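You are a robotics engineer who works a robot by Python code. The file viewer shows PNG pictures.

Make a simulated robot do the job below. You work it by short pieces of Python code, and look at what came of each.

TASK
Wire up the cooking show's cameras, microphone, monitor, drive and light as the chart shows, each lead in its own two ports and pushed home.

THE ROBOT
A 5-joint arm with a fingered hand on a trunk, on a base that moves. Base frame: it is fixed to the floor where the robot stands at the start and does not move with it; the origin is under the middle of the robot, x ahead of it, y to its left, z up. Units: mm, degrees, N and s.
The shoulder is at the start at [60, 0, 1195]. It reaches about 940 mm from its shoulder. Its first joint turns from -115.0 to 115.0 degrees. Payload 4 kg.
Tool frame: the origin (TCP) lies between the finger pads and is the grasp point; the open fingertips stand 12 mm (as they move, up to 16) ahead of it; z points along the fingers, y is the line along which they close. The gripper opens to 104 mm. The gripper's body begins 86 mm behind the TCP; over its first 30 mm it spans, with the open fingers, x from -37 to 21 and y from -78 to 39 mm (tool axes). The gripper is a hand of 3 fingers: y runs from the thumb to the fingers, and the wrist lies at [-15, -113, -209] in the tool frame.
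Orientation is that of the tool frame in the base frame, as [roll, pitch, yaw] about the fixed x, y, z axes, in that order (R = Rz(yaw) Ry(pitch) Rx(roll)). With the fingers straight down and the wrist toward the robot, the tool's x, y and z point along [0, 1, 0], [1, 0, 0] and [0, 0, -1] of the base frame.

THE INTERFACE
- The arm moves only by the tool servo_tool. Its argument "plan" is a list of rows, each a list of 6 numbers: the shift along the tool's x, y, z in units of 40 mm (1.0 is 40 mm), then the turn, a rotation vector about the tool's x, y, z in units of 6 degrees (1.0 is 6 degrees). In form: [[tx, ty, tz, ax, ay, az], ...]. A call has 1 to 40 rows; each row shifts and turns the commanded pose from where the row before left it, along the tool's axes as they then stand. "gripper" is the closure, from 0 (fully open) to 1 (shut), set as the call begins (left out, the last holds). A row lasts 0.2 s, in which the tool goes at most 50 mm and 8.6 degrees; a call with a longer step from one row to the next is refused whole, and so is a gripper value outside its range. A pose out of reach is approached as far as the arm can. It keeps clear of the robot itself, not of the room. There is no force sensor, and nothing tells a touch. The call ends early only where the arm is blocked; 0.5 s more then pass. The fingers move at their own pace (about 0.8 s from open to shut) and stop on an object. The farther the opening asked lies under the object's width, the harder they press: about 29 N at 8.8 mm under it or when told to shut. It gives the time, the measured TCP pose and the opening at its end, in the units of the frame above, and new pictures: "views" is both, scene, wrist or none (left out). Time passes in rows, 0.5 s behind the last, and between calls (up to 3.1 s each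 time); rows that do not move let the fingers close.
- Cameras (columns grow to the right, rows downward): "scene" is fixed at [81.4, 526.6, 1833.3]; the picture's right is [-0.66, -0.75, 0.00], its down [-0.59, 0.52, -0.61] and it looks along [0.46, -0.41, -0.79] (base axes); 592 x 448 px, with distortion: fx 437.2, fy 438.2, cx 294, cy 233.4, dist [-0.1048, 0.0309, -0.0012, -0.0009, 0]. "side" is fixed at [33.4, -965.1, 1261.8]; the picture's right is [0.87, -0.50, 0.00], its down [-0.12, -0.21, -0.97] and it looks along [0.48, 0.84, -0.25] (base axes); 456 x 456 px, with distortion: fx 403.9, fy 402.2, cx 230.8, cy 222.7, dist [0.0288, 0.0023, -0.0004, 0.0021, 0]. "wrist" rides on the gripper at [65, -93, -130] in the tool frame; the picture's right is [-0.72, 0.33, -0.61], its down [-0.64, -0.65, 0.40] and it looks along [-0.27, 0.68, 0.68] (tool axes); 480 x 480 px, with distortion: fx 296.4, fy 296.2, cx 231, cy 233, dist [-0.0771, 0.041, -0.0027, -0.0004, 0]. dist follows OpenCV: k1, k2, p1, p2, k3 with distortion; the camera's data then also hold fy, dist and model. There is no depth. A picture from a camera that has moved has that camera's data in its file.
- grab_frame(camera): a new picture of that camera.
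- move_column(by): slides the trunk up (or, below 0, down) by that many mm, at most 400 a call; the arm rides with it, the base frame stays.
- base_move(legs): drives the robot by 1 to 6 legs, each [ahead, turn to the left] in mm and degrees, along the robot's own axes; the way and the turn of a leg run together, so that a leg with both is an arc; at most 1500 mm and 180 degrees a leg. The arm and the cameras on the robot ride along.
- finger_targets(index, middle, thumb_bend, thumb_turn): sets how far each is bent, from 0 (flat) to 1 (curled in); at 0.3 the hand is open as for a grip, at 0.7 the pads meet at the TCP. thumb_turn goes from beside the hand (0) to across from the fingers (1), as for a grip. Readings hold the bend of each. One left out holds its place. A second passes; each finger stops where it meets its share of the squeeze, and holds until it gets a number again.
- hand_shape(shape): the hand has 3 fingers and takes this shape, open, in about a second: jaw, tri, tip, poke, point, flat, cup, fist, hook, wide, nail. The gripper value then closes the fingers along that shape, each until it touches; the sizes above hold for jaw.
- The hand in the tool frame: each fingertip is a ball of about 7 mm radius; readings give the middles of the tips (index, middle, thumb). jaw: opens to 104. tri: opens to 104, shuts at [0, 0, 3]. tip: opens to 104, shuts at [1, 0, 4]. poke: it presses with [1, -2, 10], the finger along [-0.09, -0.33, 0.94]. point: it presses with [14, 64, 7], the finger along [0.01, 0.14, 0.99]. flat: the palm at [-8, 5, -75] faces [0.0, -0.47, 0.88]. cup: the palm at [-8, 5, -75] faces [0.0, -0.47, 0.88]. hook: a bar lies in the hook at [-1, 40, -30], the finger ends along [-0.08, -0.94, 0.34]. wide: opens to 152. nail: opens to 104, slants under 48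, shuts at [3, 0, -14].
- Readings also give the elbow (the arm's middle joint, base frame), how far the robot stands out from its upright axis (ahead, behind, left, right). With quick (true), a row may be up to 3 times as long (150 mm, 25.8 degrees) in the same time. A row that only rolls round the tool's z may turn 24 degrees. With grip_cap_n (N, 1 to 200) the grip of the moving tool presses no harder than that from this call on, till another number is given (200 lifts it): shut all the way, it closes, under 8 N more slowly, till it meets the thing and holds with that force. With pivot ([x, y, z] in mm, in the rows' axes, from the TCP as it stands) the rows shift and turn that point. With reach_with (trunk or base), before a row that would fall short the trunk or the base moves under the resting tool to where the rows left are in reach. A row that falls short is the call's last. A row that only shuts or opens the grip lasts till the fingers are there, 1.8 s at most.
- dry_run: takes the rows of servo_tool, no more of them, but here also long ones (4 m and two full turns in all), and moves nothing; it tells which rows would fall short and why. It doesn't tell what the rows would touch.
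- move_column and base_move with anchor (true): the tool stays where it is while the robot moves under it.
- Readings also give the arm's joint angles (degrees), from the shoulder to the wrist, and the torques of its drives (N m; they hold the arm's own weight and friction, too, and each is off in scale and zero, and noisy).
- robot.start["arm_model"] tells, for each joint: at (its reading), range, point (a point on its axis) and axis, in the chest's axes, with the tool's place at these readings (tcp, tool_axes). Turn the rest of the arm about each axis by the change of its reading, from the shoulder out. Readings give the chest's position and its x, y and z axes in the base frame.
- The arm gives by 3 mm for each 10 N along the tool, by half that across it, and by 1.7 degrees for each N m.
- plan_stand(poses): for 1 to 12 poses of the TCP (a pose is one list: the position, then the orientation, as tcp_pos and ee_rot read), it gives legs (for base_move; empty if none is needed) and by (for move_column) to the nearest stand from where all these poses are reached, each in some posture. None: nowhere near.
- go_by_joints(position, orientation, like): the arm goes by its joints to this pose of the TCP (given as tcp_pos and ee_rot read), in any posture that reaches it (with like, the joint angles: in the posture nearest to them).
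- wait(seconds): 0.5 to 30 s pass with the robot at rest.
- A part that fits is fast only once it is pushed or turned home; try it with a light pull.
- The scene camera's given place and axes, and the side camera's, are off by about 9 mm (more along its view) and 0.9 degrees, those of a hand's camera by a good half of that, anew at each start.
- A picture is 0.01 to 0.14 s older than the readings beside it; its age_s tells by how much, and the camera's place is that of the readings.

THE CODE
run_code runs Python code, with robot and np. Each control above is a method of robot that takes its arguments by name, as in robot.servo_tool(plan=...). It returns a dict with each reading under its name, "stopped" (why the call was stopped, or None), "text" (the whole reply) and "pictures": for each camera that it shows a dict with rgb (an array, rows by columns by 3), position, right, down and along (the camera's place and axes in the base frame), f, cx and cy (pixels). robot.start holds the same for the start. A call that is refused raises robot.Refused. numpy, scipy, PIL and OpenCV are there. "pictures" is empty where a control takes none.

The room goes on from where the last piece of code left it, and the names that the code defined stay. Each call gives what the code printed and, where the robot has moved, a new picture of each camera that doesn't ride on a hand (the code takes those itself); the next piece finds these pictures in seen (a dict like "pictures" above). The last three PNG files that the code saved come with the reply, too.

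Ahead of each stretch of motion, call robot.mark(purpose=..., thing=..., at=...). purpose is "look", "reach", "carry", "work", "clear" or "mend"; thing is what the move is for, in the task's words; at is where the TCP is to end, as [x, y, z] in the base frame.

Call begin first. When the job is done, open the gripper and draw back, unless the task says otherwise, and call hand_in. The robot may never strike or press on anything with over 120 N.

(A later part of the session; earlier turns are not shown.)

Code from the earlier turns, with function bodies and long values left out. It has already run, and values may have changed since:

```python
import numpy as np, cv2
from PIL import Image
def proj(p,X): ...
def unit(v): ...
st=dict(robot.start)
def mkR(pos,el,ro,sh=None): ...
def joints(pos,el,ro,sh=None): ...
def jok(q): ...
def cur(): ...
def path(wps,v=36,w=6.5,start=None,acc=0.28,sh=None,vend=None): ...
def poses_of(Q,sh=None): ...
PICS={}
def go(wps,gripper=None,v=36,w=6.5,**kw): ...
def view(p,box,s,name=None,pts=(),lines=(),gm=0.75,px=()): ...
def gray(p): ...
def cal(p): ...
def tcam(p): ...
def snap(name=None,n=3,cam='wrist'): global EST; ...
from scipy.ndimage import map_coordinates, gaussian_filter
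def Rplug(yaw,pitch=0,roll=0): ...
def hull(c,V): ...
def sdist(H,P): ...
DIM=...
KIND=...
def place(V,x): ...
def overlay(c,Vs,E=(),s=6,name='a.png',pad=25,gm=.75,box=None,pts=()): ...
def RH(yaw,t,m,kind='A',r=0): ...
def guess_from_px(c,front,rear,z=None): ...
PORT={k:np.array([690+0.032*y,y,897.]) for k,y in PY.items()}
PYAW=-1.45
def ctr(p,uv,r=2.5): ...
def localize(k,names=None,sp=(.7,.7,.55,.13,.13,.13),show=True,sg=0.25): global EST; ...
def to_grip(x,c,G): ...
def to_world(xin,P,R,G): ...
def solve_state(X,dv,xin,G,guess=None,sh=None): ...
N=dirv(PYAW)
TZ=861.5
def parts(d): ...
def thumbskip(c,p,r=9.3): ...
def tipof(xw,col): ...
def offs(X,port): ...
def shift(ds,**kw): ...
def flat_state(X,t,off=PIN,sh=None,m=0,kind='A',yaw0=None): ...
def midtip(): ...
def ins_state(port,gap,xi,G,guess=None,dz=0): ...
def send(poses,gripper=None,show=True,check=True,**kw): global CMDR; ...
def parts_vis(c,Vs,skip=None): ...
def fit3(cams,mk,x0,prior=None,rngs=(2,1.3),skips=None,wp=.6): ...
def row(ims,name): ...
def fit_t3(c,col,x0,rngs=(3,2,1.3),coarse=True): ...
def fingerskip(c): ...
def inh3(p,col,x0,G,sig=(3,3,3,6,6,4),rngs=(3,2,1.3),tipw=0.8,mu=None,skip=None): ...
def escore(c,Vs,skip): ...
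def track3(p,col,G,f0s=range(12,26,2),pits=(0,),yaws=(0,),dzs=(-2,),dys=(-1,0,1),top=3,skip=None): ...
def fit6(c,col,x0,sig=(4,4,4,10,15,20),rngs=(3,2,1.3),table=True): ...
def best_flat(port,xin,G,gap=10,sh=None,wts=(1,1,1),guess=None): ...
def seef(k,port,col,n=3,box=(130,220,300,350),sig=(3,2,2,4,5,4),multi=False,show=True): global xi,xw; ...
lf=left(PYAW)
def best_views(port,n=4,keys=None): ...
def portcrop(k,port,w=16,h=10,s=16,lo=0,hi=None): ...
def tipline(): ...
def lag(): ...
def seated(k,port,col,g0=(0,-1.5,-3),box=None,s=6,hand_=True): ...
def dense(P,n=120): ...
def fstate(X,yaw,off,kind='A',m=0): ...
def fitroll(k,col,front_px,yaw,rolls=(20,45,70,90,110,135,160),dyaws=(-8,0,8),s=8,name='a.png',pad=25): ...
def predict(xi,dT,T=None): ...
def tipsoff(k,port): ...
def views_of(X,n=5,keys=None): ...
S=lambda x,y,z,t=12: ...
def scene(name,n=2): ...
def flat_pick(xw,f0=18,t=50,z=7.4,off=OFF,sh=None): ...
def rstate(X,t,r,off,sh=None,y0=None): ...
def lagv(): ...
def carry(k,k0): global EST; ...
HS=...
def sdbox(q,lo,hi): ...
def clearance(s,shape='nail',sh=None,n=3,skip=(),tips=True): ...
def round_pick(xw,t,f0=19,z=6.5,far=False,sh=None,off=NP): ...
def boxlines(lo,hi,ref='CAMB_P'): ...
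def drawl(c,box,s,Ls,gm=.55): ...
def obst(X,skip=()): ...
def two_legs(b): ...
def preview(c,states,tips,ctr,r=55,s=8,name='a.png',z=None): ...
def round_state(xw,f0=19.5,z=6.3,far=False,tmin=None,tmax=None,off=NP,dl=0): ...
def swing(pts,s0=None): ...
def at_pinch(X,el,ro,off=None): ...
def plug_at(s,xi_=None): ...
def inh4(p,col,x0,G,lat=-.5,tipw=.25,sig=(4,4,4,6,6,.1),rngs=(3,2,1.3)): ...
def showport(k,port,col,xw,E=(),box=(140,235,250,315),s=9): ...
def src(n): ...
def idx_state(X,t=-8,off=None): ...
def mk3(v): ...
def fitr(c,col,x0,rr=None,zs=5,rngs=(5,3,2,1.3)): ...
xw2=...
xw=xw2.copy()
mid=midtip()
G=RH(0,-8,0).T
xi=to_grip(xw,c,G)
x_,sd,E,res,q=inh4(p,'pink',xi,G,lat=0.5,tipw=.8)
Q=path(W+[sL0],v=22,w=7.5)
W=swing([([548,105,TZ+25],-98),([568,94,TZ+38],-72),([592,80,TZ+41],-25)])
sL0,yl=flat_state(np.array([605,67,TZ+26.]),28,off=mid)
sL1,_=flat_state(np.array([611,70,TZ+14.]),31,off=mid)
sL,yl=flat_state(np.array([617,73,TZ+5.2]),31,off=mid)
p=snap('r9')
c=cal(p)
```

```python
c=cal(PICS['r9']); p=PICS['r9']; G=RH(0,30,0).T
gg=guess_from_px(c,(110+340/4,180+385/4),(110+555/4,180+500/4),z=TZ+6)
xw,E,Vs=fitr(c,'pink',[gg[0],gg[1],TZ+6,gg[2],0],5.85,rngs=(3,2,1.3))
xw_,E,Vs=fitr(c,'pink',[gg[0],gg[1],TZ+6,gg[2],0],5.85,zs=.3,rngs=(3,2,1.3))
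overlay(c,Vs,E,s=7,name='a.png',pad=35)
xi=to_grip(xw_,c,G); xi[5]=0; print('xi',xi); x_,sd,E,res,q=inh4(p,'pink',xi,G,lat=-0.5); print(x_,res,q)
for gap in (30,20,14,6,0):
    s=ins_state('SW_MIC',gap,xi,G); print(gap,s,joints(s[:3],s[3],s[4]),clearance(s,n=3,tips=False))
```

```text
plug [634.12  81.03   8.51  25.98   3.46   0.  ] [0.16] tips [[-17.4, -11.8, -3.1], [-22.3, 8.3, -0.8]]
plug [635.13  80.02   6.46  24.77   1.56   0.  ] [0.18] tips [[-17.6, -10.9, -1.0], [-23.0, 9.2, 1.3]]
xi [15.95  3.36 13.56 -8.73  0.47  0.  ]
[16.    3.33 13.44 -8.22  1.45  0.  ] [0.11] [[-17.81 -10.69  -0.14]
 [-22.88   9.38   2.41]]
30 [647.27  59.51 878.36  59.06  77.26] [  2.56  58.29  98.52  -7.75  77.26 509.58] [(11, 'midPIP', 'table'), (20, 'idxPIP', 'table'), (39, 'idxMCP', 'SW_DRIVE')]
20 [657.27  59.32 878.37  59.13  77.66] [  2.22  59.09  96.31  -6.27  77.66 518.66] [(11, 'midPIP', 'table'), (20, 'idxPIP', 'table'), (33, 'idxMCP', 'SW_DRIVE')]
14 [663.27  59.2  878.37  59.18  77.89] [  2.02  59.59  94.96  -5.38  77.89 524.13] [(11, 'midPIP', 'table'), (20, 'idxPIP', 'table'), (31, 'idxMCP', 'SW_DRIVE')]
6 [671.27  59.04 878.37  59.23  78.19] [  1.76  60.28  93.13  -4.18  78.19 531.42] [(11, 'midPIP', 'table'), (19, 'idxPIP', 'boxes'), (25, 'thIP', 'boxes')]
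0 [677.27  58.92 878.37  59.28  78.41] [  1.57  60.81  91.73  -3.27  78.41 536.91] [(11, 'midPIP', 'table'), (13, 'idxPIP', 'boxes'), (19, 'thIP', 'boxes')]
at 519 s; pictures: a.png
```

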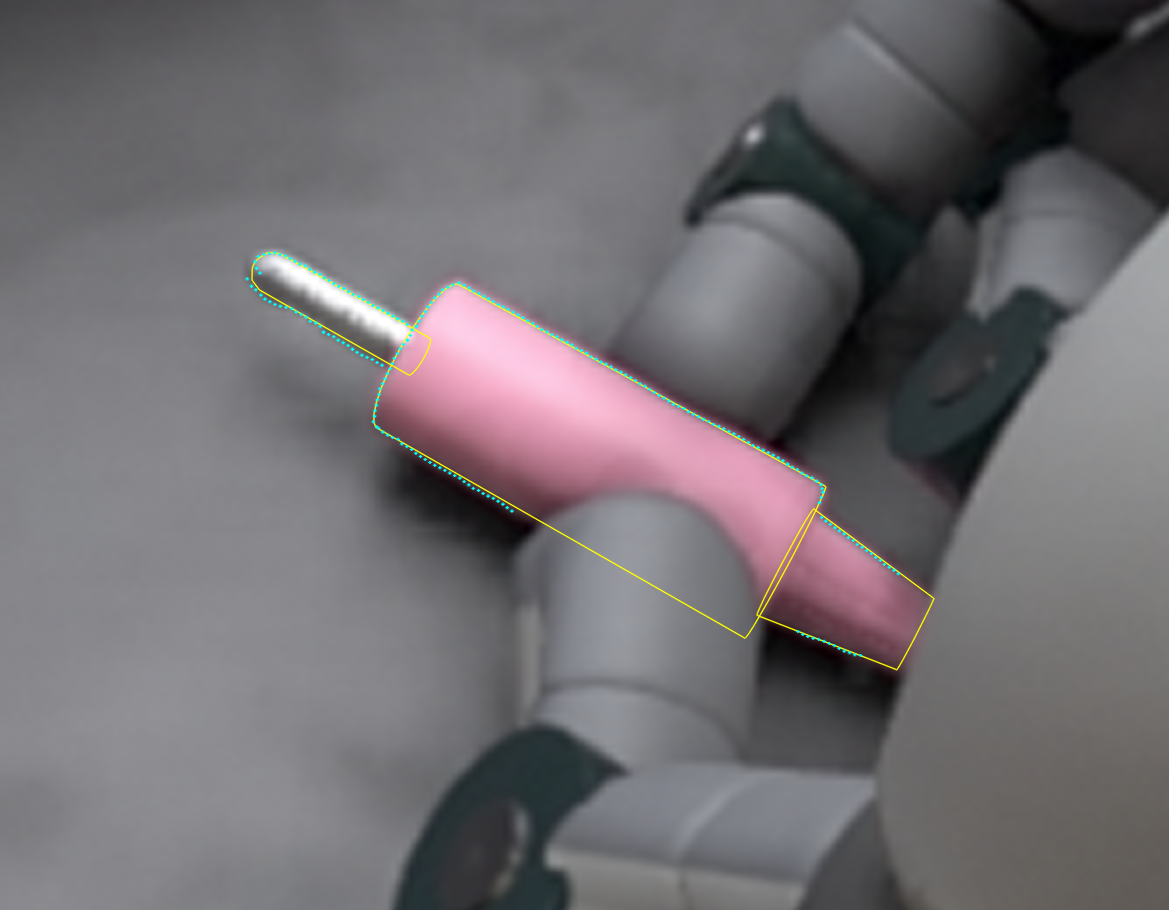

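```python
xi=x_.copy(); s0=cur(); sA=ins_state('SW_MIC',30,xi,G,dz=-2); sB=ins_state('SW_MIC',18,xi,G)
s1=s0+(sA-s0)*np.array([.2,.2,.55,.3,.3])
robot.mark(purpose='carry',thing='pink lead',at=[float(v) for v in sB[:3]])
go([s1,sA,sB],v=14,w=7)
p=snap('r10'); localize('r10'); c=cal(p)
xi,sd,E,res,q=inh4(p,'pink',xi,G,lat=-0.5); xw=to_world(xi,c['P'],c['R'],G); print(xi,res,q.ravel(),'\n',xw,'front',offs(xw[:3],'SW_MIC'),'tip',offs(tipof(xw,'pink'),'SW_MIC'))
Image.fromarray(showport('r10','SW_MIC','pink',xw,E,box=(140,235,280,345),s=7)).save('a.png')
```

```text
t=521.4 n=10 tcp=[659.2  60.6 876.5] err=[ 0.26  1.23 -2.29] rot=[-0.03 -0.16  0.06] w=5.2 tips=[3.7, 4.7, -12.7],[2.9, -15.9, -14.4] q=[2.0, 59.3, 0.0, 95.4, 0.0, -4.5, 77.8] tq=[-0.37, -21.0, 0.19, -4.96, -0.02, -0.63, 0.01]
loc r10 [-0.11 -0.06  0.16  0.1  -0.01  0.09] ['SW_A', 'SW_MIC', 'SW_B', 'SW_SCREEN'] max px 0.26
[16.04  2.56 15.51 -8.7  13.63 -0.  ] [0.26] [-17.99 -10.08   1.62 -22.25  10.05   3.76] 
 [675.28  57.7  892.28  -7.14  10.88  26.72] front [-17.33  -0.53  -0.68] tip [-3.64 -1.89  1.97]
at 521 s; pictures: scene, side, a.png
```

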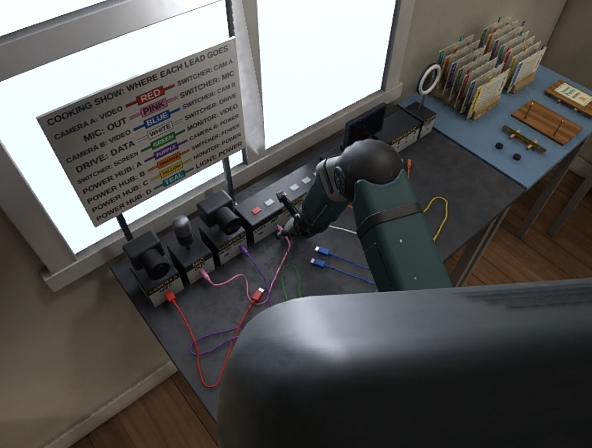

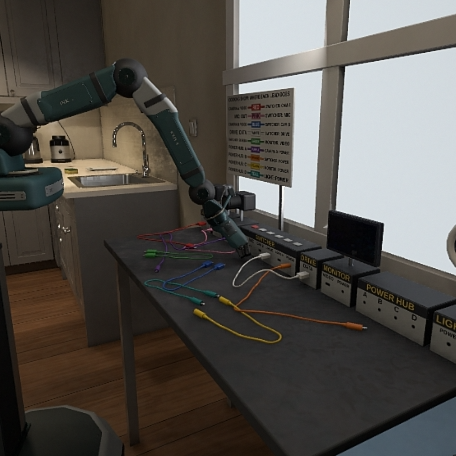

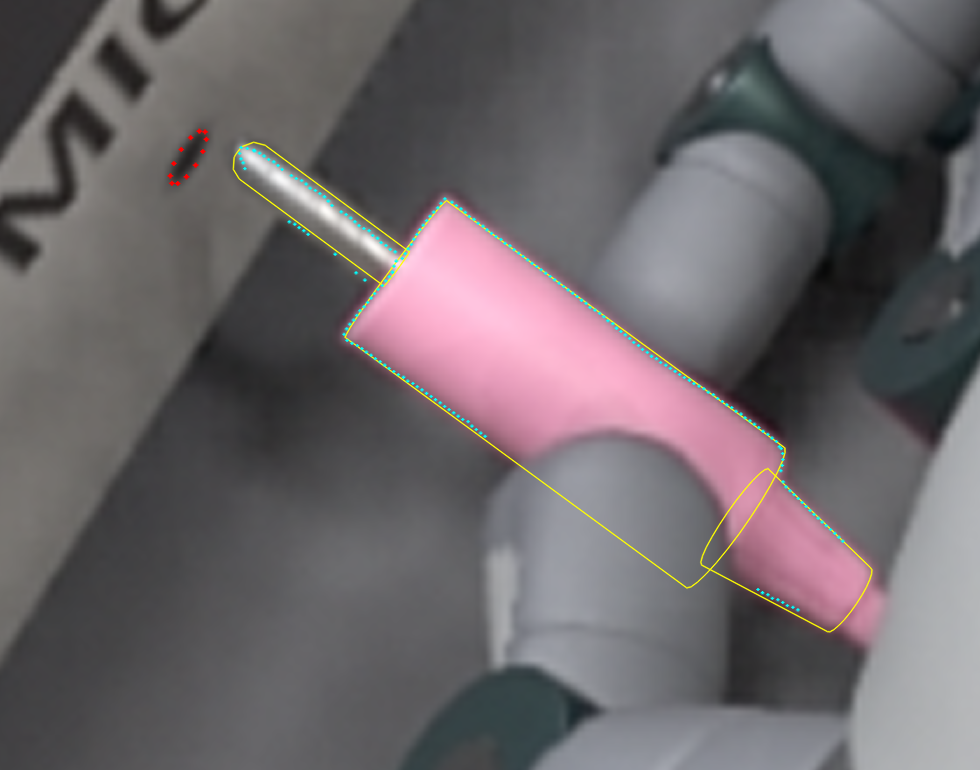

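```python
p=snap('r11'); localize('r11'); c=cal(p); print(p['st']['time'])
for lat in (-1.5,-.5,.5):
    x_=xi.copy()
    for it in range(2): x_,sd,E,res,q=inh4(p,'pink',x_,G,lat=lat,tipw=.1,sig=(6,6,6,12,12,.1),rngs=(2.5,1.8,1.2))
    xw=to_world(x_,c['P'],c['R'],G); print(lat,x_,res,q.ravel(),'\n   ',xw,'front',offs(xw[:3],'SW_MIC'),'tip',offs(tipof(xw,'pink'),'SW_MIC'))
    if lat==-.5: xi=x_.copy(); im=showport('r11','SW_MIC','pink',xw,E,box=(140,235,280,345),s=7)
Image.fromarray(im).save('a.png')
```

```text
loc r11 [-0.11 -0.06  0.17  0.1  -0.01  0.09] ['SW_A', 'SW_MIC', 'SW_B', 'SW_SCREEN'] max px 0.26
521.4
-1.5 [15.74  4.54 18.35 -7.08 16.06 -0.  ] [0.3] [-18.43 -11.5   -0.41 -22.05   8.75   1.75] 
    [674.77  58.17 895.69  -6.84  13.76  27.08] front [-17.85  -0.06   2.73] tip [-4.31 -1.34  6.06]
-0.5 [15.98  3.46 16.87 -7.28 15.7  -0.01] [0.26] [-18.35 -10.52   0.99 -22.05   9.72   3.14] 
    [675.12  57.9  893.9   -6.84  13.35  27.02] front [-17.49  -0.33   0.94] tip [-3.93 -1.61  4.17]
0.5 [16.22  2.34 15.21 -7.63 14.92 -0.01] [0.27] [-18.25  -9.55   2.41 -22.1   10.66   4.55] 
    [675.48  57.66 891.93  -6.79  12.5   26.91] front [-17.13  -0.56  -1.03] tip [-3.52 -1.83  2.  ]
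at 521 s; pictures: a.png
```

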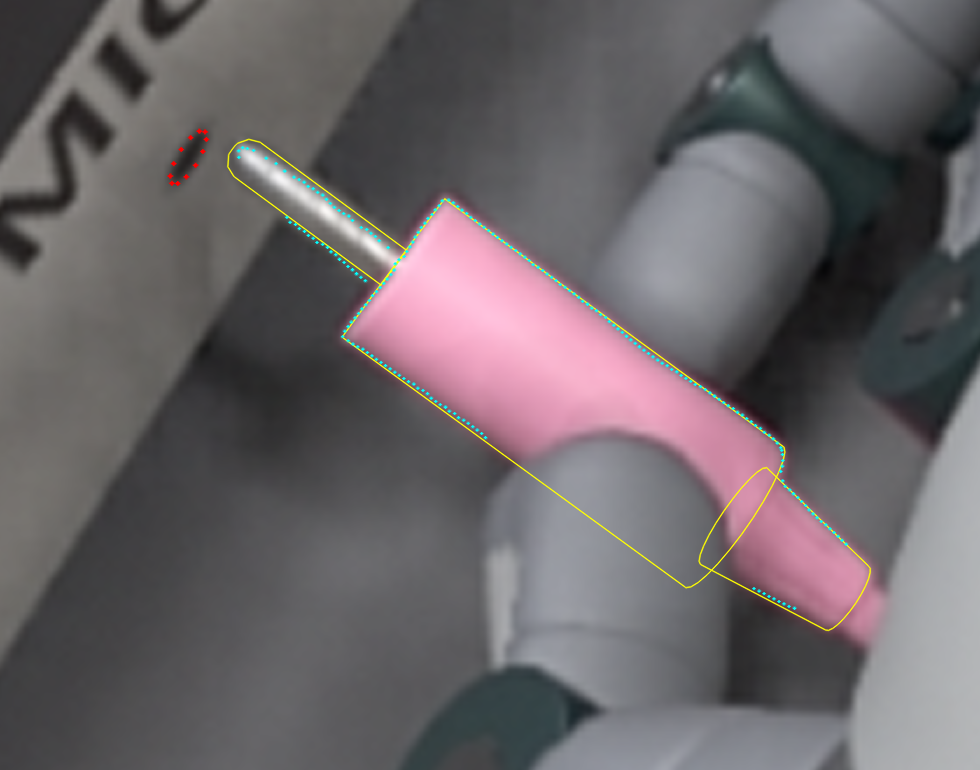

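```python
def aim(port,col,depth,pitch=0,dyaw=0,dz=0,dl=0):
    dv=Rplug(PYAW+dyaw,pitch)[:,0]; L=DIM[KIND[col]]['pin']
    return solve_state(PORT[port]+N*depth+lf*dl+[0,0,dz]-dv*L,dv,xi,G,guess=cur())
print(cur())
for pit in (0,4,8):
  for dep in (-2,8.2,14):
    s=aim('SW_MIC','pink',dep,pit); print(pit,dep,s,clearance(s,n=3,tips=False))
```

```text
[659.48  60.39 876.55  60.19  77.7 ]
0 -2 [657.25  59.65 879.75  73.4   71.47] [(14, 'midPIP', 'table'), (20, 'idxPIP', 'table'), (28, 'idxMCP', 'SW_DRIVE')]
0 8.2 [667.44  59.41 879.75  73.43  71.82] [(14, 'idxPIP', 'boxes'), (14, 'midPIP', 'table'), (18, 'idxMCP', 'boxes')]
0 14 [673.24  59.28 879.75  73.45  72.01] [(9, 'idxPIP', 'boxes'), (12, 'idxMCP', 'boxes'), (14, 'midPIP', 'table')]
4 -2 [658.24  59.28 877.43  69.13  71.53] [(12, 'midPIP', 'table'), (19, 'idxPIP', 'table'), (28, 'idxMCP', 'SW_DRIVE')]
4 8.2 [668.44  59.05 877.43  69.18  71.88] [(12, 'midPIP', 'table'), (14, 'idxPIP', 'boxes'), (21, 'idxMCP', 'boxes')]
4 14 [674.24  58.92 877.43  69.2   72.07] [(8, 'idxPIP', 'boxes'), (12, 'midPIP', 'table'), (15, 'idxMCP', 'boxes')]
8 -2 [659.4   58.92 875.2   64.88  71.7 ] [(10, 'midPIP', 'table'), (18, 'idxPIP', 'table'), (28, 'idxMCP', 'SW_DRIVE')]
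8 8.2 [669.59  58.7  875.2   64.94  72.05] [(10, 'midPIP', 'table'), (14, 'idxPIP', 'boxes'), (23, 'idxMCP', 'boxes')]
8 14 [675.39  58.57 875.2   64.97  72.24] [(8, 'idxPIP', 'boxes'), (10, 'midPIP', 'table'), (17, 'idxMCP', 'boxes')]
at 521 s; pictures: none, as the robot has not moved
```

```python
s=aim('SW_MIC','pink',-1.5,pitch=1,dz=-.5)
robot.mark(purpose='work',thing='pink lead',at=[float(v) for v in s[:3]])
s0=cur(); send(poses_of([s0+(s-s0)*.55,s]),gripper=1.0,grip_cap_n=2.3)
def lookr(k,port,col,lat=-.6,box=(140,225,290,345),s=6,name='a.png'):
    global xi,xw
    p=snap(k,2); localize(k,show=False); c=cal(p)
    for rn in ((4,2.5,1.5),(2,1.5,1.2)): xi,sd,E,res,q=inh4(p,col,xi,G,lat=lat,tipw=.15,sig=(6,6,6,12,12,.1),rngs=rn)
    xw=to_world(xi,c['P'],c['R'],G); print('xi',xi,res,'tips',q.ravel(),'\n  world',xw,'front',offs(xw[:3],port),'tip',offs(tipof(xw,col),port),'lag',lag(),list(p.get('ports',[])))
    im=showport(k,port,col,xw,E,box=box,s=s)
    if name: Image.fromarray(im).save(name)
    return im
lookr('r12','SW_MIC','pink');
```

```text
t=522.4 n=2 tcp=[658.6  59.4 878.7] err=[ 0.62 -0.14  0.04] rot=[ 0.08  0.03 -0.08] w=5.3 tips=[3.7, 4.7, -12.7],[2.9, -15.9, -14.4] q=[2.2, 60.5, 0.0, 85.4, 0.0, 16.4, 71.5] tq=[-0.58, -21.64, 0.16, -5.82, -0.01, -0.37, 0.08]
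xi [16.1   3.11 16.46 -8.41 14.55 -0.01] [0.24] tips [-18.23 -10.54   1.   -22.35   9.61   3.18] 
  world [676.62  58.34 891.32  -1.81  -0.54  27.77] front [-15.99   0.15  -1.64] tip [-1.99  0.06 -1.77] lag [0.69 0.2  1.52] ['SW_A', 'SW_MIC', 'SW_B']
at 522 s; pictures: scene, side, a.png
```

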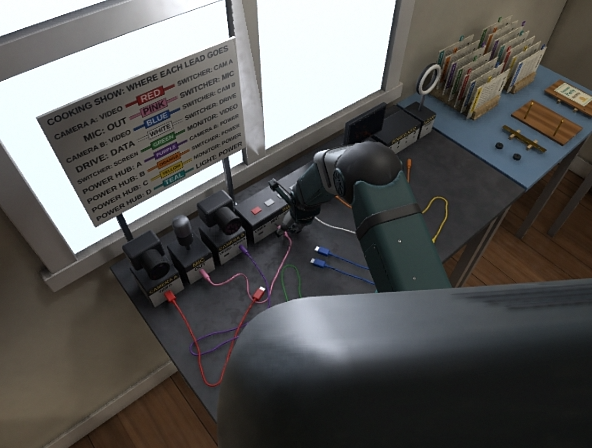

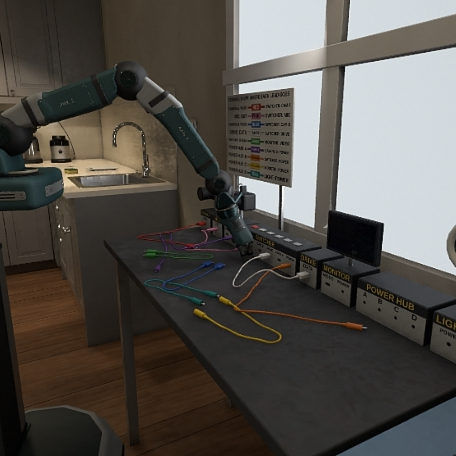

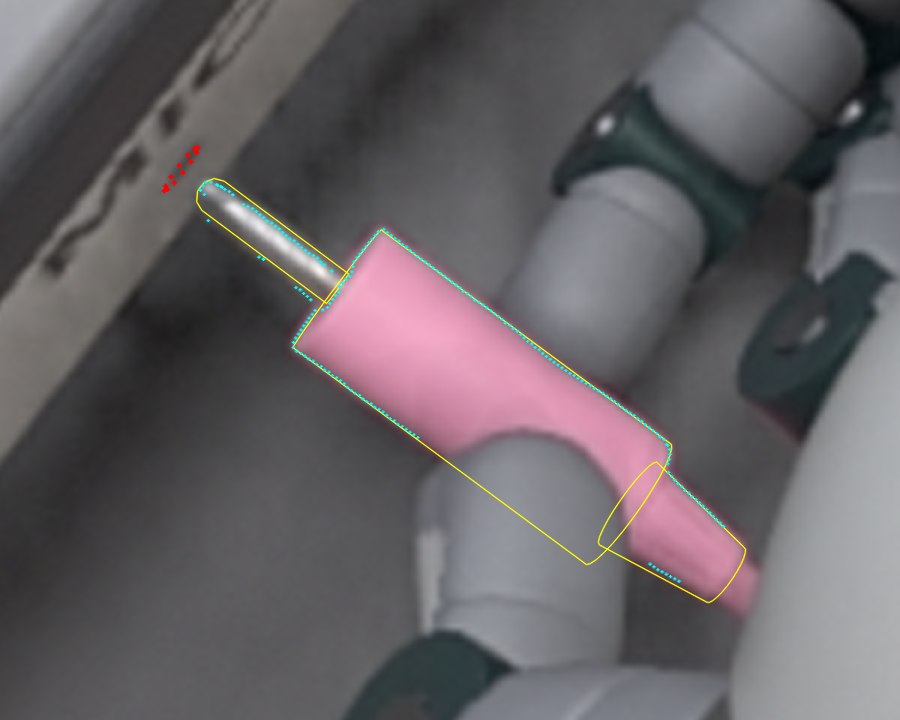

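```python
up=np.array([0,0,1.])
shift([N*.8+up*1.5,N*3+up*1.5,N*5.5+up*1.4])
lookr('r13','SW_MIC','pink');
```

```text
t=523.4 n=3 tcp=[663.   59.4 879.3] err=[ 0.07 -0.21 -0.41] rot=[ 0.21  0.15 -0.29] w=5.7 tips=[3.7, 4.7, -12.7],[1.5, -15.1, -15.7] q=[2.0, 61.0, 0.0, 84.2, 0.0, 17.2, 71.8] tq=[-0.93, -23.38, 0.23, -7.28, -0.01, -1.16, 0.19]
xi [13.3   4.75 18.58 -2.74 25.07 -0.01] [0.26] tips [-16.9  -10.23   1.58 -20.2    9.39   4.78] 
  world [679.95  58.28 894.93  -2.31  11.15  29.98] front [-12.67   0.18   1.97] tip [ 1.06 -0.03  4.68] lag [1.18 0.05 1.71] []
at 523 s; pictures: scene, side, a.png
```

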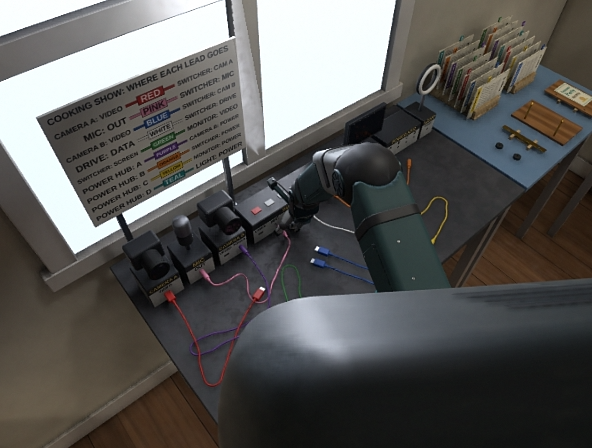

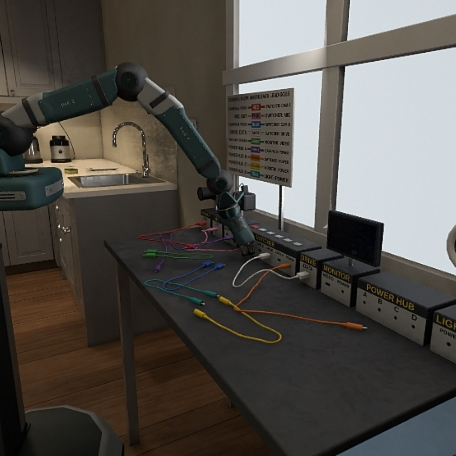

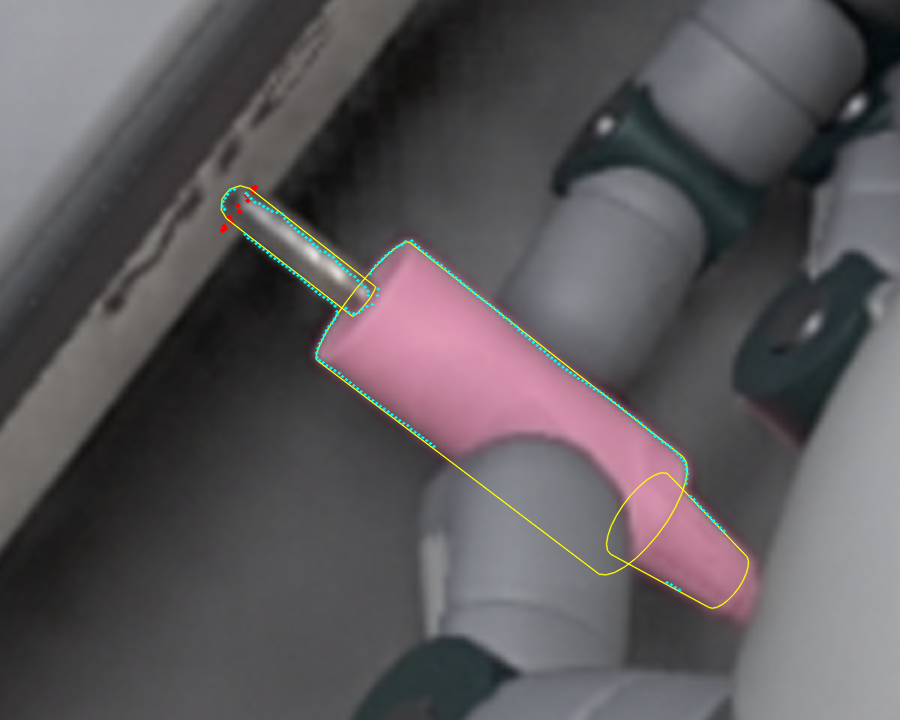

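```python
carry('r13','r12'); c=cal(PICS['r13']); p=PICS['r13']
for lat in (-1.2,-.6,0,.6):
    x_=xi.copy()
    for rn in ((2.5,1.5),(2,1.5,1.2)): x_,sd,E,res,q=inh4(p,'pink',x_,G,lat=lat,tipw=.1,sig=(6,6,6,12,12,.1),rngs=rn)
    xw=to_world(x_,c['P'],c['R'],G); print(lat,res,q.ravel(),xw[3:5],'front',offs(xw[:3],'SW_MIC'),'tip',offs(tipof(xw,'pink'),'SW_MIC'))
ims=[]
for k in ('r11','r12','r13'):
    cc=cal(PICS[k]); u,v=np.ravel(proj(cc,PORT['SW_MIC'])).astype(int)
    ims.append(view(cc,(u-25,v-30,u+35,v+30),7,gm=.6,pts=[PORT['SW_MIC']+[0,0,z] for z in (-5,0,5,10)]))
row(ims,'a.png')
print(offs(c['position'],'SW_MIC'))
```

```text
-1.2 [0.27] [-17.15 -10.9    0.69 -20.34   8.74   3.88] [-2.24 11.74] front [-13.6    0.48   3.12] tip [0.1  0.29 5.97]
-0.6 [0.26] [-16.93 -10.32   1.45 -20.24   9.3    4.66] [-2.22 11.16] front [-13.56   0.37   1.97] tip [0.18 0.19 4.67]
0 [0.24] [-16.79  -9.78   2.21 -19.97   9.86   5.37] [-2.06 11.54] front [-13.58   0.32   1.16] tip [0.13 0.18 3.96]
0.6 [0.21] [-16.62  -9.2    3.02 -19.9   10.42   6.18] [-1.99 11.01] front [-13.52   0.25  -0.  ] tip [0.23 0.12 2.67]
[-14.59  10.16 146.44]
at 523 s; pictures: a.png
```

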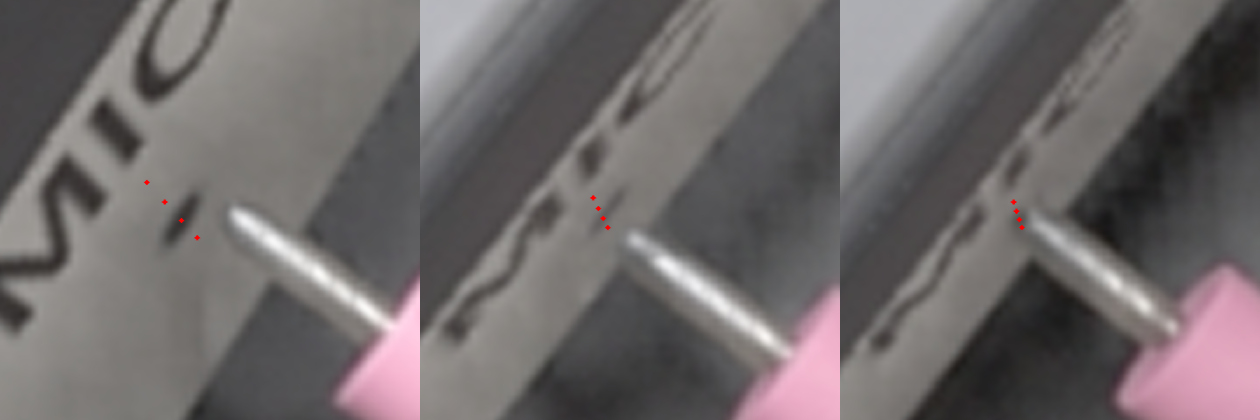

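```python
ims=[]
for k in ('q6','q7','q8','q9','q10','q11','q12','q13'):
    if k not in PICS or 'tips' not in PICS[k]: continue
    cc=cal(PICS[k]); pp=PICS[k]; fs=fingerskip(tcam(pp)); ts=thumbskip(tcam(pp),pp); best=None
    def mkq(v):
        dd=dict(DIM['jack']); dd['r']=v[3]; dd['L']=v[4]; Ps=parts(dd)
        x=np.r_[PORT['MIC']+N*v[0]+lf*v[5],PYAW+v[1],v[2],0]; Vs=[place(V,x) for V in Ps]; Vs[2]=place(Ps[2]*[.01,.3,.3]-[5,0,0],x); return [Vs]
    for g_ in (0,-3,-6,-9,-12):
        try: x,sd,E,res=fit3([cc],mkq,[g_,0,0,5.9,29.7,0],prior=lambda v:np.r_[v[1]/3,v[2]/3,v[5]/.5],rngs=(3,2,1.3),skips=[lambda P:fs(P)|ts(P)])
        except Exception as e: continue
        sc=(np.abs(sdist(hull(cc,mkq(x)[0][0]),E[0]))<.4).sum()
        if best is None or sc>best[0]: best=(sc,x,res,E)
    xx=best[1]; xw_=np.r_[PORT['MIC']+N*xx[0]+lf*xx[5],PYAW+xx[1],xx[2],0]
    T_=(cc['P']+np.array(cc['tips'])[[0,2]]@cc['R'].T); xin_=to_grip(xw_,cc,G); 
    e_=T_[1]-T_[0]; ax=Rplug(*xw_[3:6])[:,0]; u=unit(e_-ax*(e_@ax)); w_=np.cross(ax,u); q=(T_-xw_[:3])@np.array([ax,u,w_]).T
    print(k,best[0],xx,best[2],'tips',q.round(1).ravel(),'cam',offs(cc['position'],'MIC').round(0),'fit' in pp)
    ims.append(overlay(cc,mkq(xx)[0][:2],best[3][0],s=3,name=None,box=np.array([150,240,290,350])))
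Image.fromarray(np.vstack([np.hstack(ims[:4]),np.hstack(ims[4:8])])).save('a.png')
```

```text
q6 42 [ -0.71   6.43  -1.79   5.75 158.42  -0.81] [0.48] tips [ -45.2 -105.8   73.7  -44.6  -83.5   73.7] cam [ -40. -133.  150.] True
q7 42 [ -6.49   4.18  -0.12   5.7  170.82  -0.47] [0.6] tips [ -29.3 -107.    79.9  -29.3  -85.3   79.9] cam [ -35. -135.  152.] True
q8 32 [ -9.28   2.23   2.39   5.79 133.99   0.23] [0.53] tips [  -9.6 -103.4   85.7  -10.5  -81.3   85.7] cam [ -22. -133.  151.] True
q9 33 [-12.5    0.18   3.28   5.73 134.15   0.05] [0.46] tips [  -2.  -117.2   78.1   -2.7  -85.    78.1] cam [ -22. -134.  152.] True
q10 36 [ -3.35   2.34   0.66   5.81 153.33  -0.53] [0.57] tips [ -27.4 -114.3   70.8  -28.1  -82.1   70.8] cam [ -33. -129.  148.] True
numpy/_core/fromnumeric.py:3860: RuntimeWarning: Mean of empty slice.
  return _methods._mean(a, axis=axis, dtype=dtype,
numpy/_core/_methods.py:144: RuntimeWarning: invalid value encountered in scalar divide
  ret = ret.dtype.type(ret / rcount)
q11 0 [ 0.   0.   0.   5.9 29.7  0. ] [nan] tips [ -17.9 -101.    82.   -21.7  -80.6   82. ] cam [ -25. -129.  148.] True
q12 36 [ -2.18   0.63   0.21   2.35 236.17   0.43] [0.53] tips [ -16.8 -101.6   82.2  -20.1  -81.    82.2] cam [ -24. -130.  148.] True
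q13 0 [ 0.   0.   0.   5.9 29.7  0. ] [nan] tips [ -18.8 -103.    79.6  -21.3  -82.5   79.6] cam [ -27. -129.  149.] True
at 523 s; pictures: a.png
```

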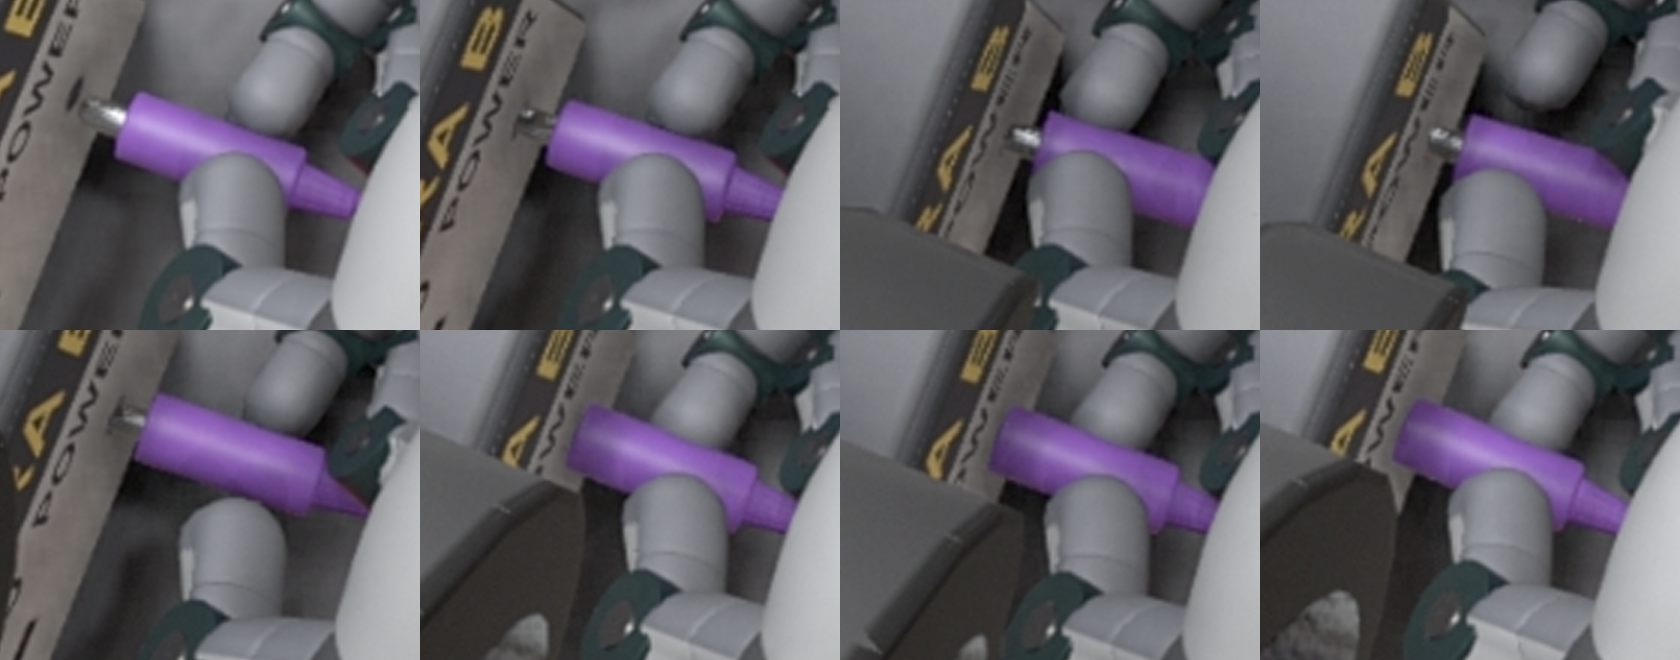

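```python
def calib(k,port,col,Lfree=True):
    cc=cal(PICS[k]); pp=PICS[k]; fs=fingerskip(tcam(pp)); ts=thumbskip(tcam(pp),pp); best=None
    def mkq(v):
        dd=dict(DIM[KIND[col]]); dd['r']=v[3]; dd['L']=v[4]; Ps=parts(dd)
        x=np.r_[PORT[port]+N*v[0]+lf*v[5],PYAW+v[1],v[2],0]; Vs=[place(V,x) for V in Ps]; Vs[2]=place(Ps[2]*[.01,.3,.3]-[5,0,0],x); return [Vs]
    for g_ in (0,-3,-6,-9,-12):
        try: x,sd,E,res=fit3([cc],mkq,[g_,0,0,5.9,29.7,0],prior=lambda v:np.r_[v[1]/3,v[2]/3,v[5]/.5,(v[4]-29.7)/1],rngs=(3,2,1.3),skips=[lambda P:fs(P)|ts(P)])
        except Exception as e: continue
        sc=(np.abs(sdist(hull(cc,mkq(x)[0][0]),E[0]))<.4).sum()
        if best is None or sc>best[0]: best=(sc,x,res,E)
    xx=best[1]; xw_=np.r_[PORT[port]+N*xx[0]+lf*xx[5],PYAW+xx[1],xx[2],0]
    T_=(cc['P']+np.array(cc['tips'])[[0,2]]@cc['R'].T)
    e_=T_[1]-T_[0]; ax=Rplug(*xw_[3:6])[:,0]; u=unit(e_-ax*(e_@ax)); w_=np.cross(ax,u); q=(T_-xw_[:3])@np.array([ax,u,w_]).T
    print(k,best[0],xx,best[2],'tips',q.round(1).ravel(),'cam',offs(cc['position'],port).round(0),'fit' in pp)
    return overlay(cc,mkq(xx)[0][:2],best[3][0],s=3,name=None,box=np.array([150,240,290,350]))
for k in ('q10','q11','q12','q13'): calib(k,'CAMB_P','purple')
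ks=[k for k,v in PICS.items() if 'tips' in v and v['st']['shape']=='nail' and np.linalg.norm(v['tcp']-PORT['MIC'])<50 and abs(v['tcp'][1]-297)<15]
print(ks); ims=[calib(k,'MIC','pink') for k in ks[-8:]]
while len(ims)<8: ims.append(ims[0]*0)
Image.fromarray(np.vstack([np.hstack(ims[:4]),np.hstack(ims[4:8])])).save('a.png')
```

```text
q10 152 [-5.75  3.    4.91  5.71 29.17  0.02] [0.13] tips [-21.  -15.4  -0.9 -19.9  16.8  -0.9] cam [-33.  -7. 148.] True
q11 124 [-0.52 -0.08  1.23  5.83 29.27  1.16] [0.14] tips [-17.6 -11.3   0.1 -21.1   9.1   0.1] cam [-25.  -7. 148.] True
q12 124 [-0.45  0.25  1.7   5.84 29.23  0.93] [0.19] tips [-17.3 -11.4   0.1 -20.3   9.3   0.1] cam [-24.  -7. 148.] True
q13 128 [-0.22 -1.42  0.52  5.85 29.56  1.16] [0.17] tips [-18.4 -10.9   1.1 -21.2   9.5   1.1] cam [-27.  -6. 149.] True
['k12', 'k13', 'k14', 'k15', 'k16', 'k17']
k12 89 [-4.89  1.59  4.61  5.99 31.24 -0.12] [0.12] tips [-32.2  -8.3   5.6 -30.3  13.3   5.6] cam [-30. -32. 149.] True
k13 116 [-9.05  0.35  5.24  6.   29.94  0.03] [0.11] tips [-16.1 -10.9   3.3 -16.7  11.3   3.3] cam [-29. -36. 146.] True
k14 102 [-4.24  2.38  1.85  5.93 29.7  -0.5 ] [0.11] tips [-10.7 -10.2   1.4 -14.6   9.9   1.4] cam [-19. -35. 146.] True
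k15 99 [-0.77  2.    1.81  5.91 29.7  -1.03] [0.14] tips [-10.1  -9.9   1.6 -14.1  10.2   1.6] cam [-14. -36. 146.] True
k16 100 [-0.7   1.81  2.15  5.91 29.7  -1.04] [0.13] tips [-10.1  -9.9   1.6 -14.   10.2   1.6] cam [-14. -36. 146.] True
k17 120 [-0.24 -1.25  0.98  5.99 29.93  1.14] [0.1] tips [-13.1 -11.1   3.2 -15.   11.6   3.2] cam [-17. -33. 147.] True
at 523 s; pictures: a.png
```

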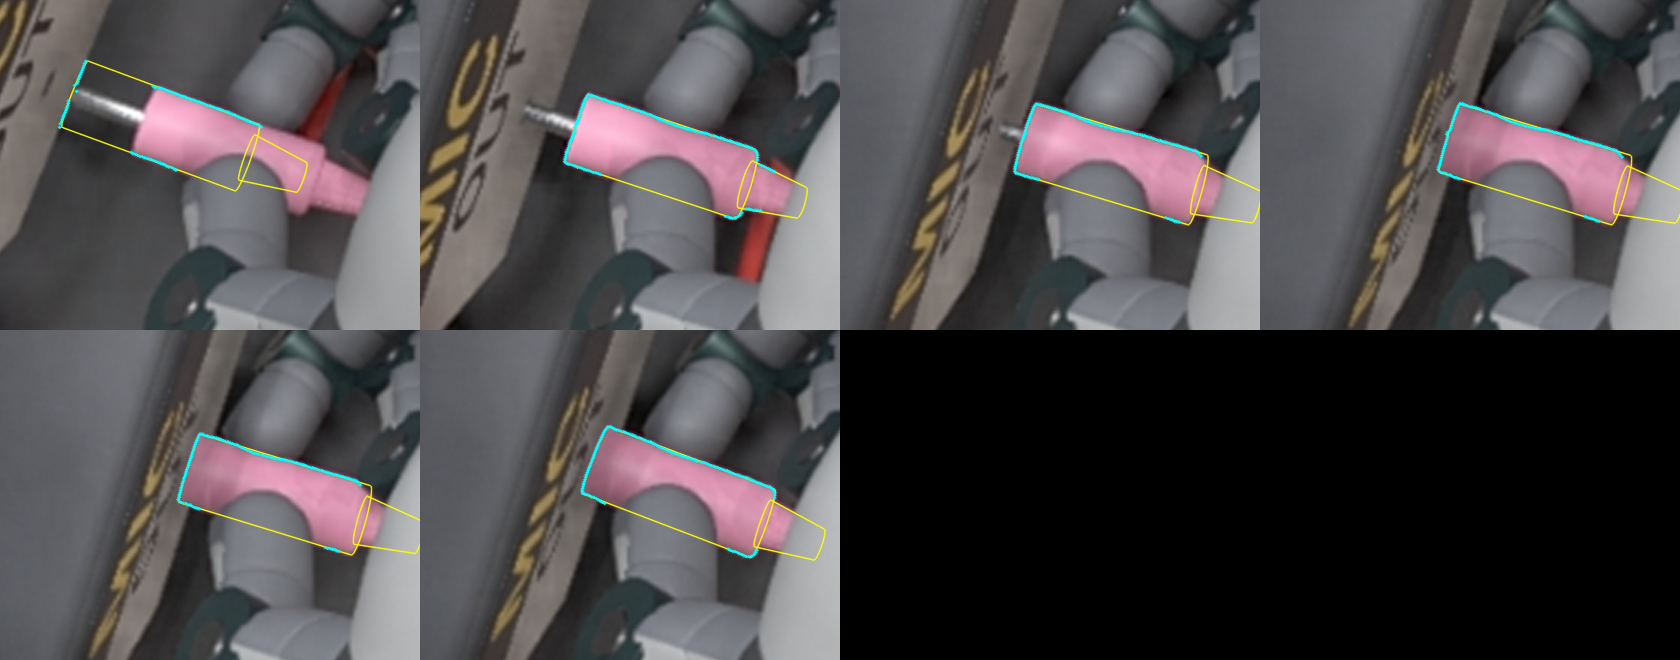

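```python
cs=scene('d17',n=10); print(st['time'])
c=cal(PICS['r13']); xw=to_world(xi,c['P'],c['R'],G)
u,v=np.ravel(proj(cs,PORT['SW_MIC'])).astype(int); box=np.array([u-50,v-22,u+26,v+38])
Vs=[place(V,xw) for V in parts(DIM['jack'])]
Vp=[place(V,np.r_[PORT['CAMB_P'],PYAW,0,0]) for V in parts(DIM['barrel'])[:2]]
a=overlay(cs,Vs+Vp,s=12,name=None,box=box,pts=[PORT[k] for k in ('SW_A','SW_MIC','SW_B','CAMB_V')],gm=.6)
b=view(cs,box,12,gm=.6)
Image.fromarray(np.hstack([a,b])).save('a.png')
```

```text
523.4
at 523 s; pictures: a.png
```

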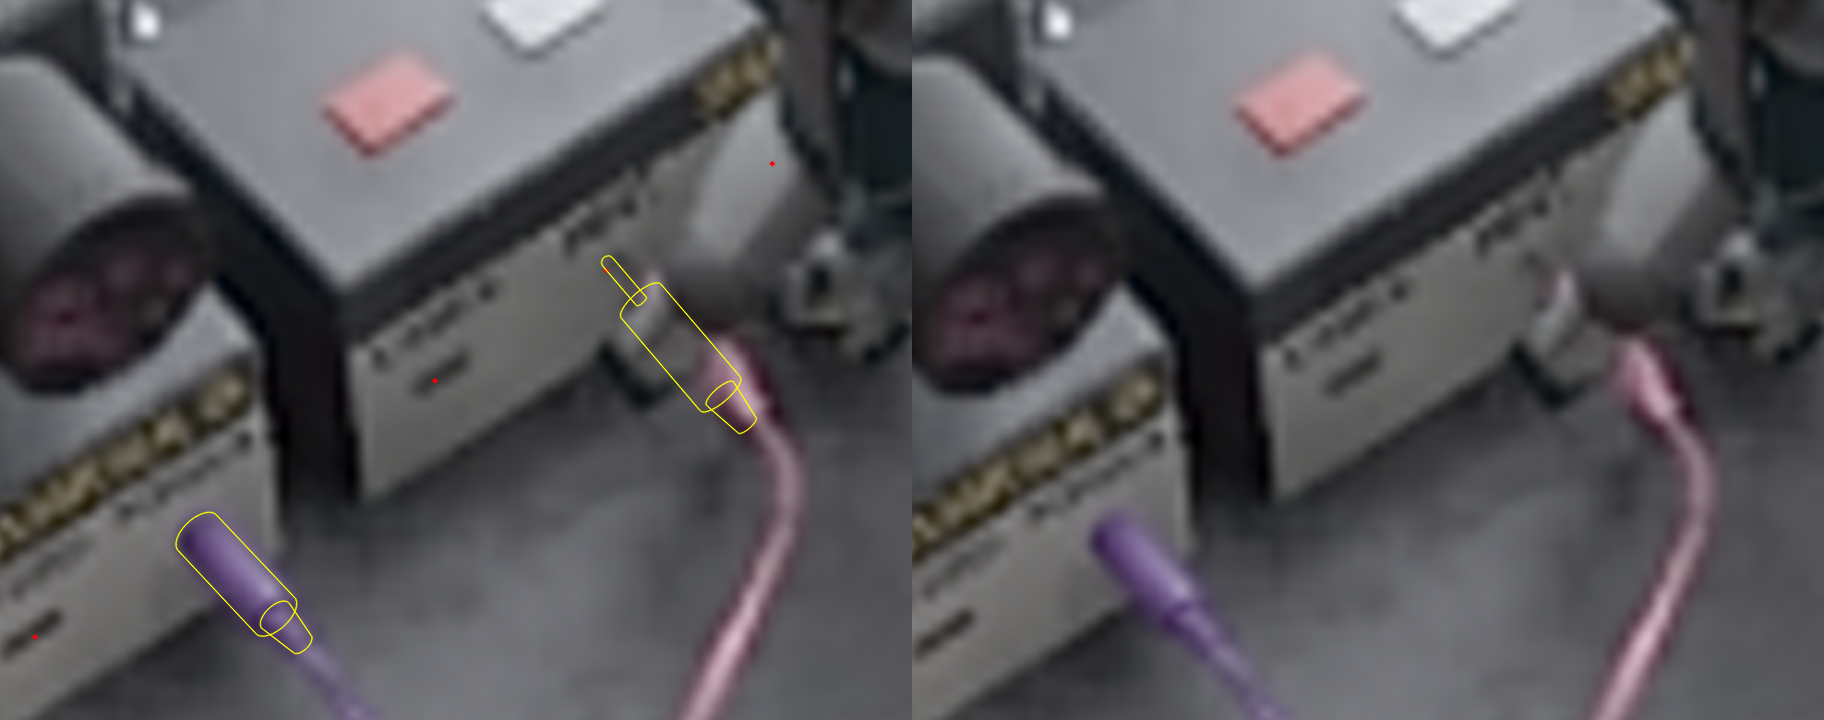

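```python
def cline(cs,x,ss,col):
    rgb=cs['rgb'].astype(float); out=[]
    ch=(rgb[...,0]-rgb[...,1]) if col in('pink','red','orange') else (rgb[...,2]+rgb[...,0])/2-rgb[...,1]
    for s_ in ss:
        X=x[:3]-Rplug(*x[3:6])[:,0]*s_; a=np.ravel(proj(cs,X)); b=np.ravel(proj(cs,X+Rplug(*x[3:6])[:,0])); t=unit(b-a); n=np.array([-t[1],t[0]])
        up_=(np.ravel(proj(cs,X+[0,0,1.]))-a)@n; r=np.linspace(-4.5,4.5,37); P=a+r[:,None]*n
        v=map_coordinates(ch,[P[:,1],P[:,0]],order=3); v=np.maximum(v-np.mean(np.r_[v[:3],v[-3:]]),0); out.append((v@r/v.sum())/up_)
    return np.round(out,1),round(up_,3)
print('pink',cline(cs,xw,[26,28,30,32,34,36,38,40],'pink'))
print('purple',cline(cs,np.r_[PORT['CAMB_P'],PYAW,0,0],[6,10,14,18,22,26,30,34,38],'purple'))
print('pinkMIC',cline(cs,np.r_[PORT['MIC'],PYAW,0,0],[6,10,14,18,22,26,30,34,38],'pink'))
gi=gray(cs)
for k in ('SW_A','CAMB_V'):
    a=np.ravel(proj(cs,PORT[k])); print(k,np.ravel(ctr(cs,a+[.3,-.5],2.5))-a if callable(ctr) else '')
```

```text
pink (array([11.6, 10.9, 10.4, 10. ,  9.6,  9. ,  8.5,  7.9]), np.float64(0.138))
purple (array([ 2.9,  2.4,  1.1,  1.3,  1.1,  1.4,  0.8,  0.2, -0.7]), np.float64(0.125))
pinkMIC (array([ 1.5,  1.6,  1.3,  1.2,  0.8,  0.7, -0.3, -1.7, -1.9]), np.float64(0.085))
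SW_A [ 0.53 -0.41]
CAMB_V [ 0.04 -0.39]
at 523 s; pictures: none, as the robot has not moved
```

```python
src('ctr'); ims=[]
for k in [k for k in PICS if k.startswith('d') and PICS[k]['rgb'].shape[1]==592]:
    cc=dict(cs); cc['rgb']=PICS[k]['rgb']; o=[]
    for n in ('CAMB_V','SW_A','SW_MIC','SW_B','SW_SCREEN'):
        a=np.ravel(proj(cs,PORT[n])); o.append((np.ravel(ctr(cc,a+[.3,-.5],2.5 if n!='SW_MIC' else 1.6))-a).round(2).tolist())
    print(k,o); ims.append(view(cc,np.array([u-22,v-16,u+22,v+16]),8,gm=.6,pts=[PORT[n] for n in ('SW_A','SW_MIC','SW_B')]))
ims=ims[-8:]
Image.fromarray(np.vstack([np.hstack(ims[:4]),np.hstack(ims[4:8])])).save('a.png')
```

```text
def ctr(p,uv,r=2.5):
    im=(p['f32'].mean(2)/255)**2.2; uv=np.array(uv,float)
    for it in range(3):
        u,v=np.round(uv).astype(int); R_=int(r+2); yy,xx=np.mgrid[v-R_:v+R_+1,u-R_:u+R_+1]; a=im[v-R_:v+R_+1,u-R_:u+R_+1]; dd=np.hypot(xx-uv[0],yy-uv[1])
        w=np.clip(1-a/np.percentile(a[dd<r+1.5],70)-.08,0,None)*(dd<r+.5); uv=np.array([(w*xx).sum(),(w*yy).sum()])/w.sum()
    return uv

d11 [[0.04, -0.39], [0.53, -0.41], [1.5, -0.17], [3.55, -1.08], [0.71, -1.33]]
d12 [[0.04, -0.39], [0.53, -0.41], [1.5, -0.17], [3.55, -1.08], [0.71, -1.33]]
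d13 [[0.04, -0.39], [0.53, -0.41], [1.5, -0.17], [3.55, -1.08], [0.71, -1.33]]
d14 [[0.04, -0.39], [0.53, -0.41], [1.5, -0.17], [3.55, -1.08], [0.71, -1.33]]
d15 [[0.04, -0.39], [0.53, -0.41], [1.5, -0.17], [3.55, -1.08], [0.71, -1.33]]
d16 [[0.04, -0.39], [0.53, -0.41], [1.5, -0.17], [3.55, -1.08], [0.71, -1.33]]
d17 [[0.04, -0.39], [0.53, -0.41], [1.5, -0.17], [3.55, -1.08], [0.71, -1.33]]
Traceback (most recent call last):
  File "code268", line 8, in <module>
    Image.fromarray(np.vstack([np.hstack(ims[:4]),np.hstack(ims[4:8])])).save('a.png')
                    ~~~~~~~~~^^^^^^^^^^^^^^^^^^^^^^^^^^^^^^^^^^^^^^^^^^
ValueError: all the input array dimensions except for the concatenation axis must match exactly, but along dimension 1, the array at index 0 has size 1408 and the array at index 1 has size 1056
at 523 s; pictures: none, as the robot has not moved
```

```python
ims=[]
for k in [k for k in PICS if PICS[k]['rgb'].shape[1]==592 and 'f32' in PICS[k]]:
    cc=dict(cs); cc['rgb']=PICS[k]['rgb']; cc['f32']=PICS[k]['f32']; o=[]
    for n in ('CAMB_V','SW_A','SW_MIC','SW_B','SW_SCREEN'):
        a=np.ravel(proj(cs,PORT[n])); o.append((np.ravel(ctr(cc,a+[.3,-.5],2.5 if n!='SW_MIC' else 1.3))-a).round(2).tolist())
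    print(k,o); ims.append(view(cc,np.array([u-22,v-16,u+22,v+16]),8,gm=.6,pts=[PORT[n] for n in ('SW_A','SW_MIC','SW_B')]))
ims=ims[-6:]
Image.fromarray(np.vstack([np.hstack(ims[:3]),np.hstack(ims[3:6])])).save('a.png')
```

```text
s1 [[0.0, -0.38], [0.57, -0.46], [0.83, -0.31], [0.88, -0.59], [2.32, -0.2]]
s2 [[0.03, -0.39], [0.58, -0.45], [0.87, -0.29], [0.74, -0.66], [1.39, -0.22]]
d11 [[-0.01, -0.38], [0.56, -0.46], [0.87, -0.33], [1.1, -0.3], [1.49, -0.2]]
d12 [[-0.0, -0.37], [0.52, -0.46], [0.83, -0.28], [-0.2, 2.01], [-0.2, 1.53]]
d13 [[-0.25, -0.23], [0.51, -0.45], [0.86, -0.34], [0.96, -0.69], [1.45, -0.22]]
d14 [[-0.01, -0.39], [0.56, -0.47], [0.87, -0.27], [0.95, -0.69], [1.46, -0.21]]
d15 [[0.0, -0.37], [-0.48, 0.75], [-0.88, 1.98], [-1.02, -0.8], [-2.23, 0.67]]
d16 [[0.0, -0.38], [0.53, -0.52], [0.84, -0.32], [0.75, -0.67], [1.37, -0.16]]
d17 [[0.04, -0.39], [0.53, -0.41], [1.44, -0.17], [3.55, -1.08], [0.71, -1.33]]
at 523 s; pictures: a.png
```

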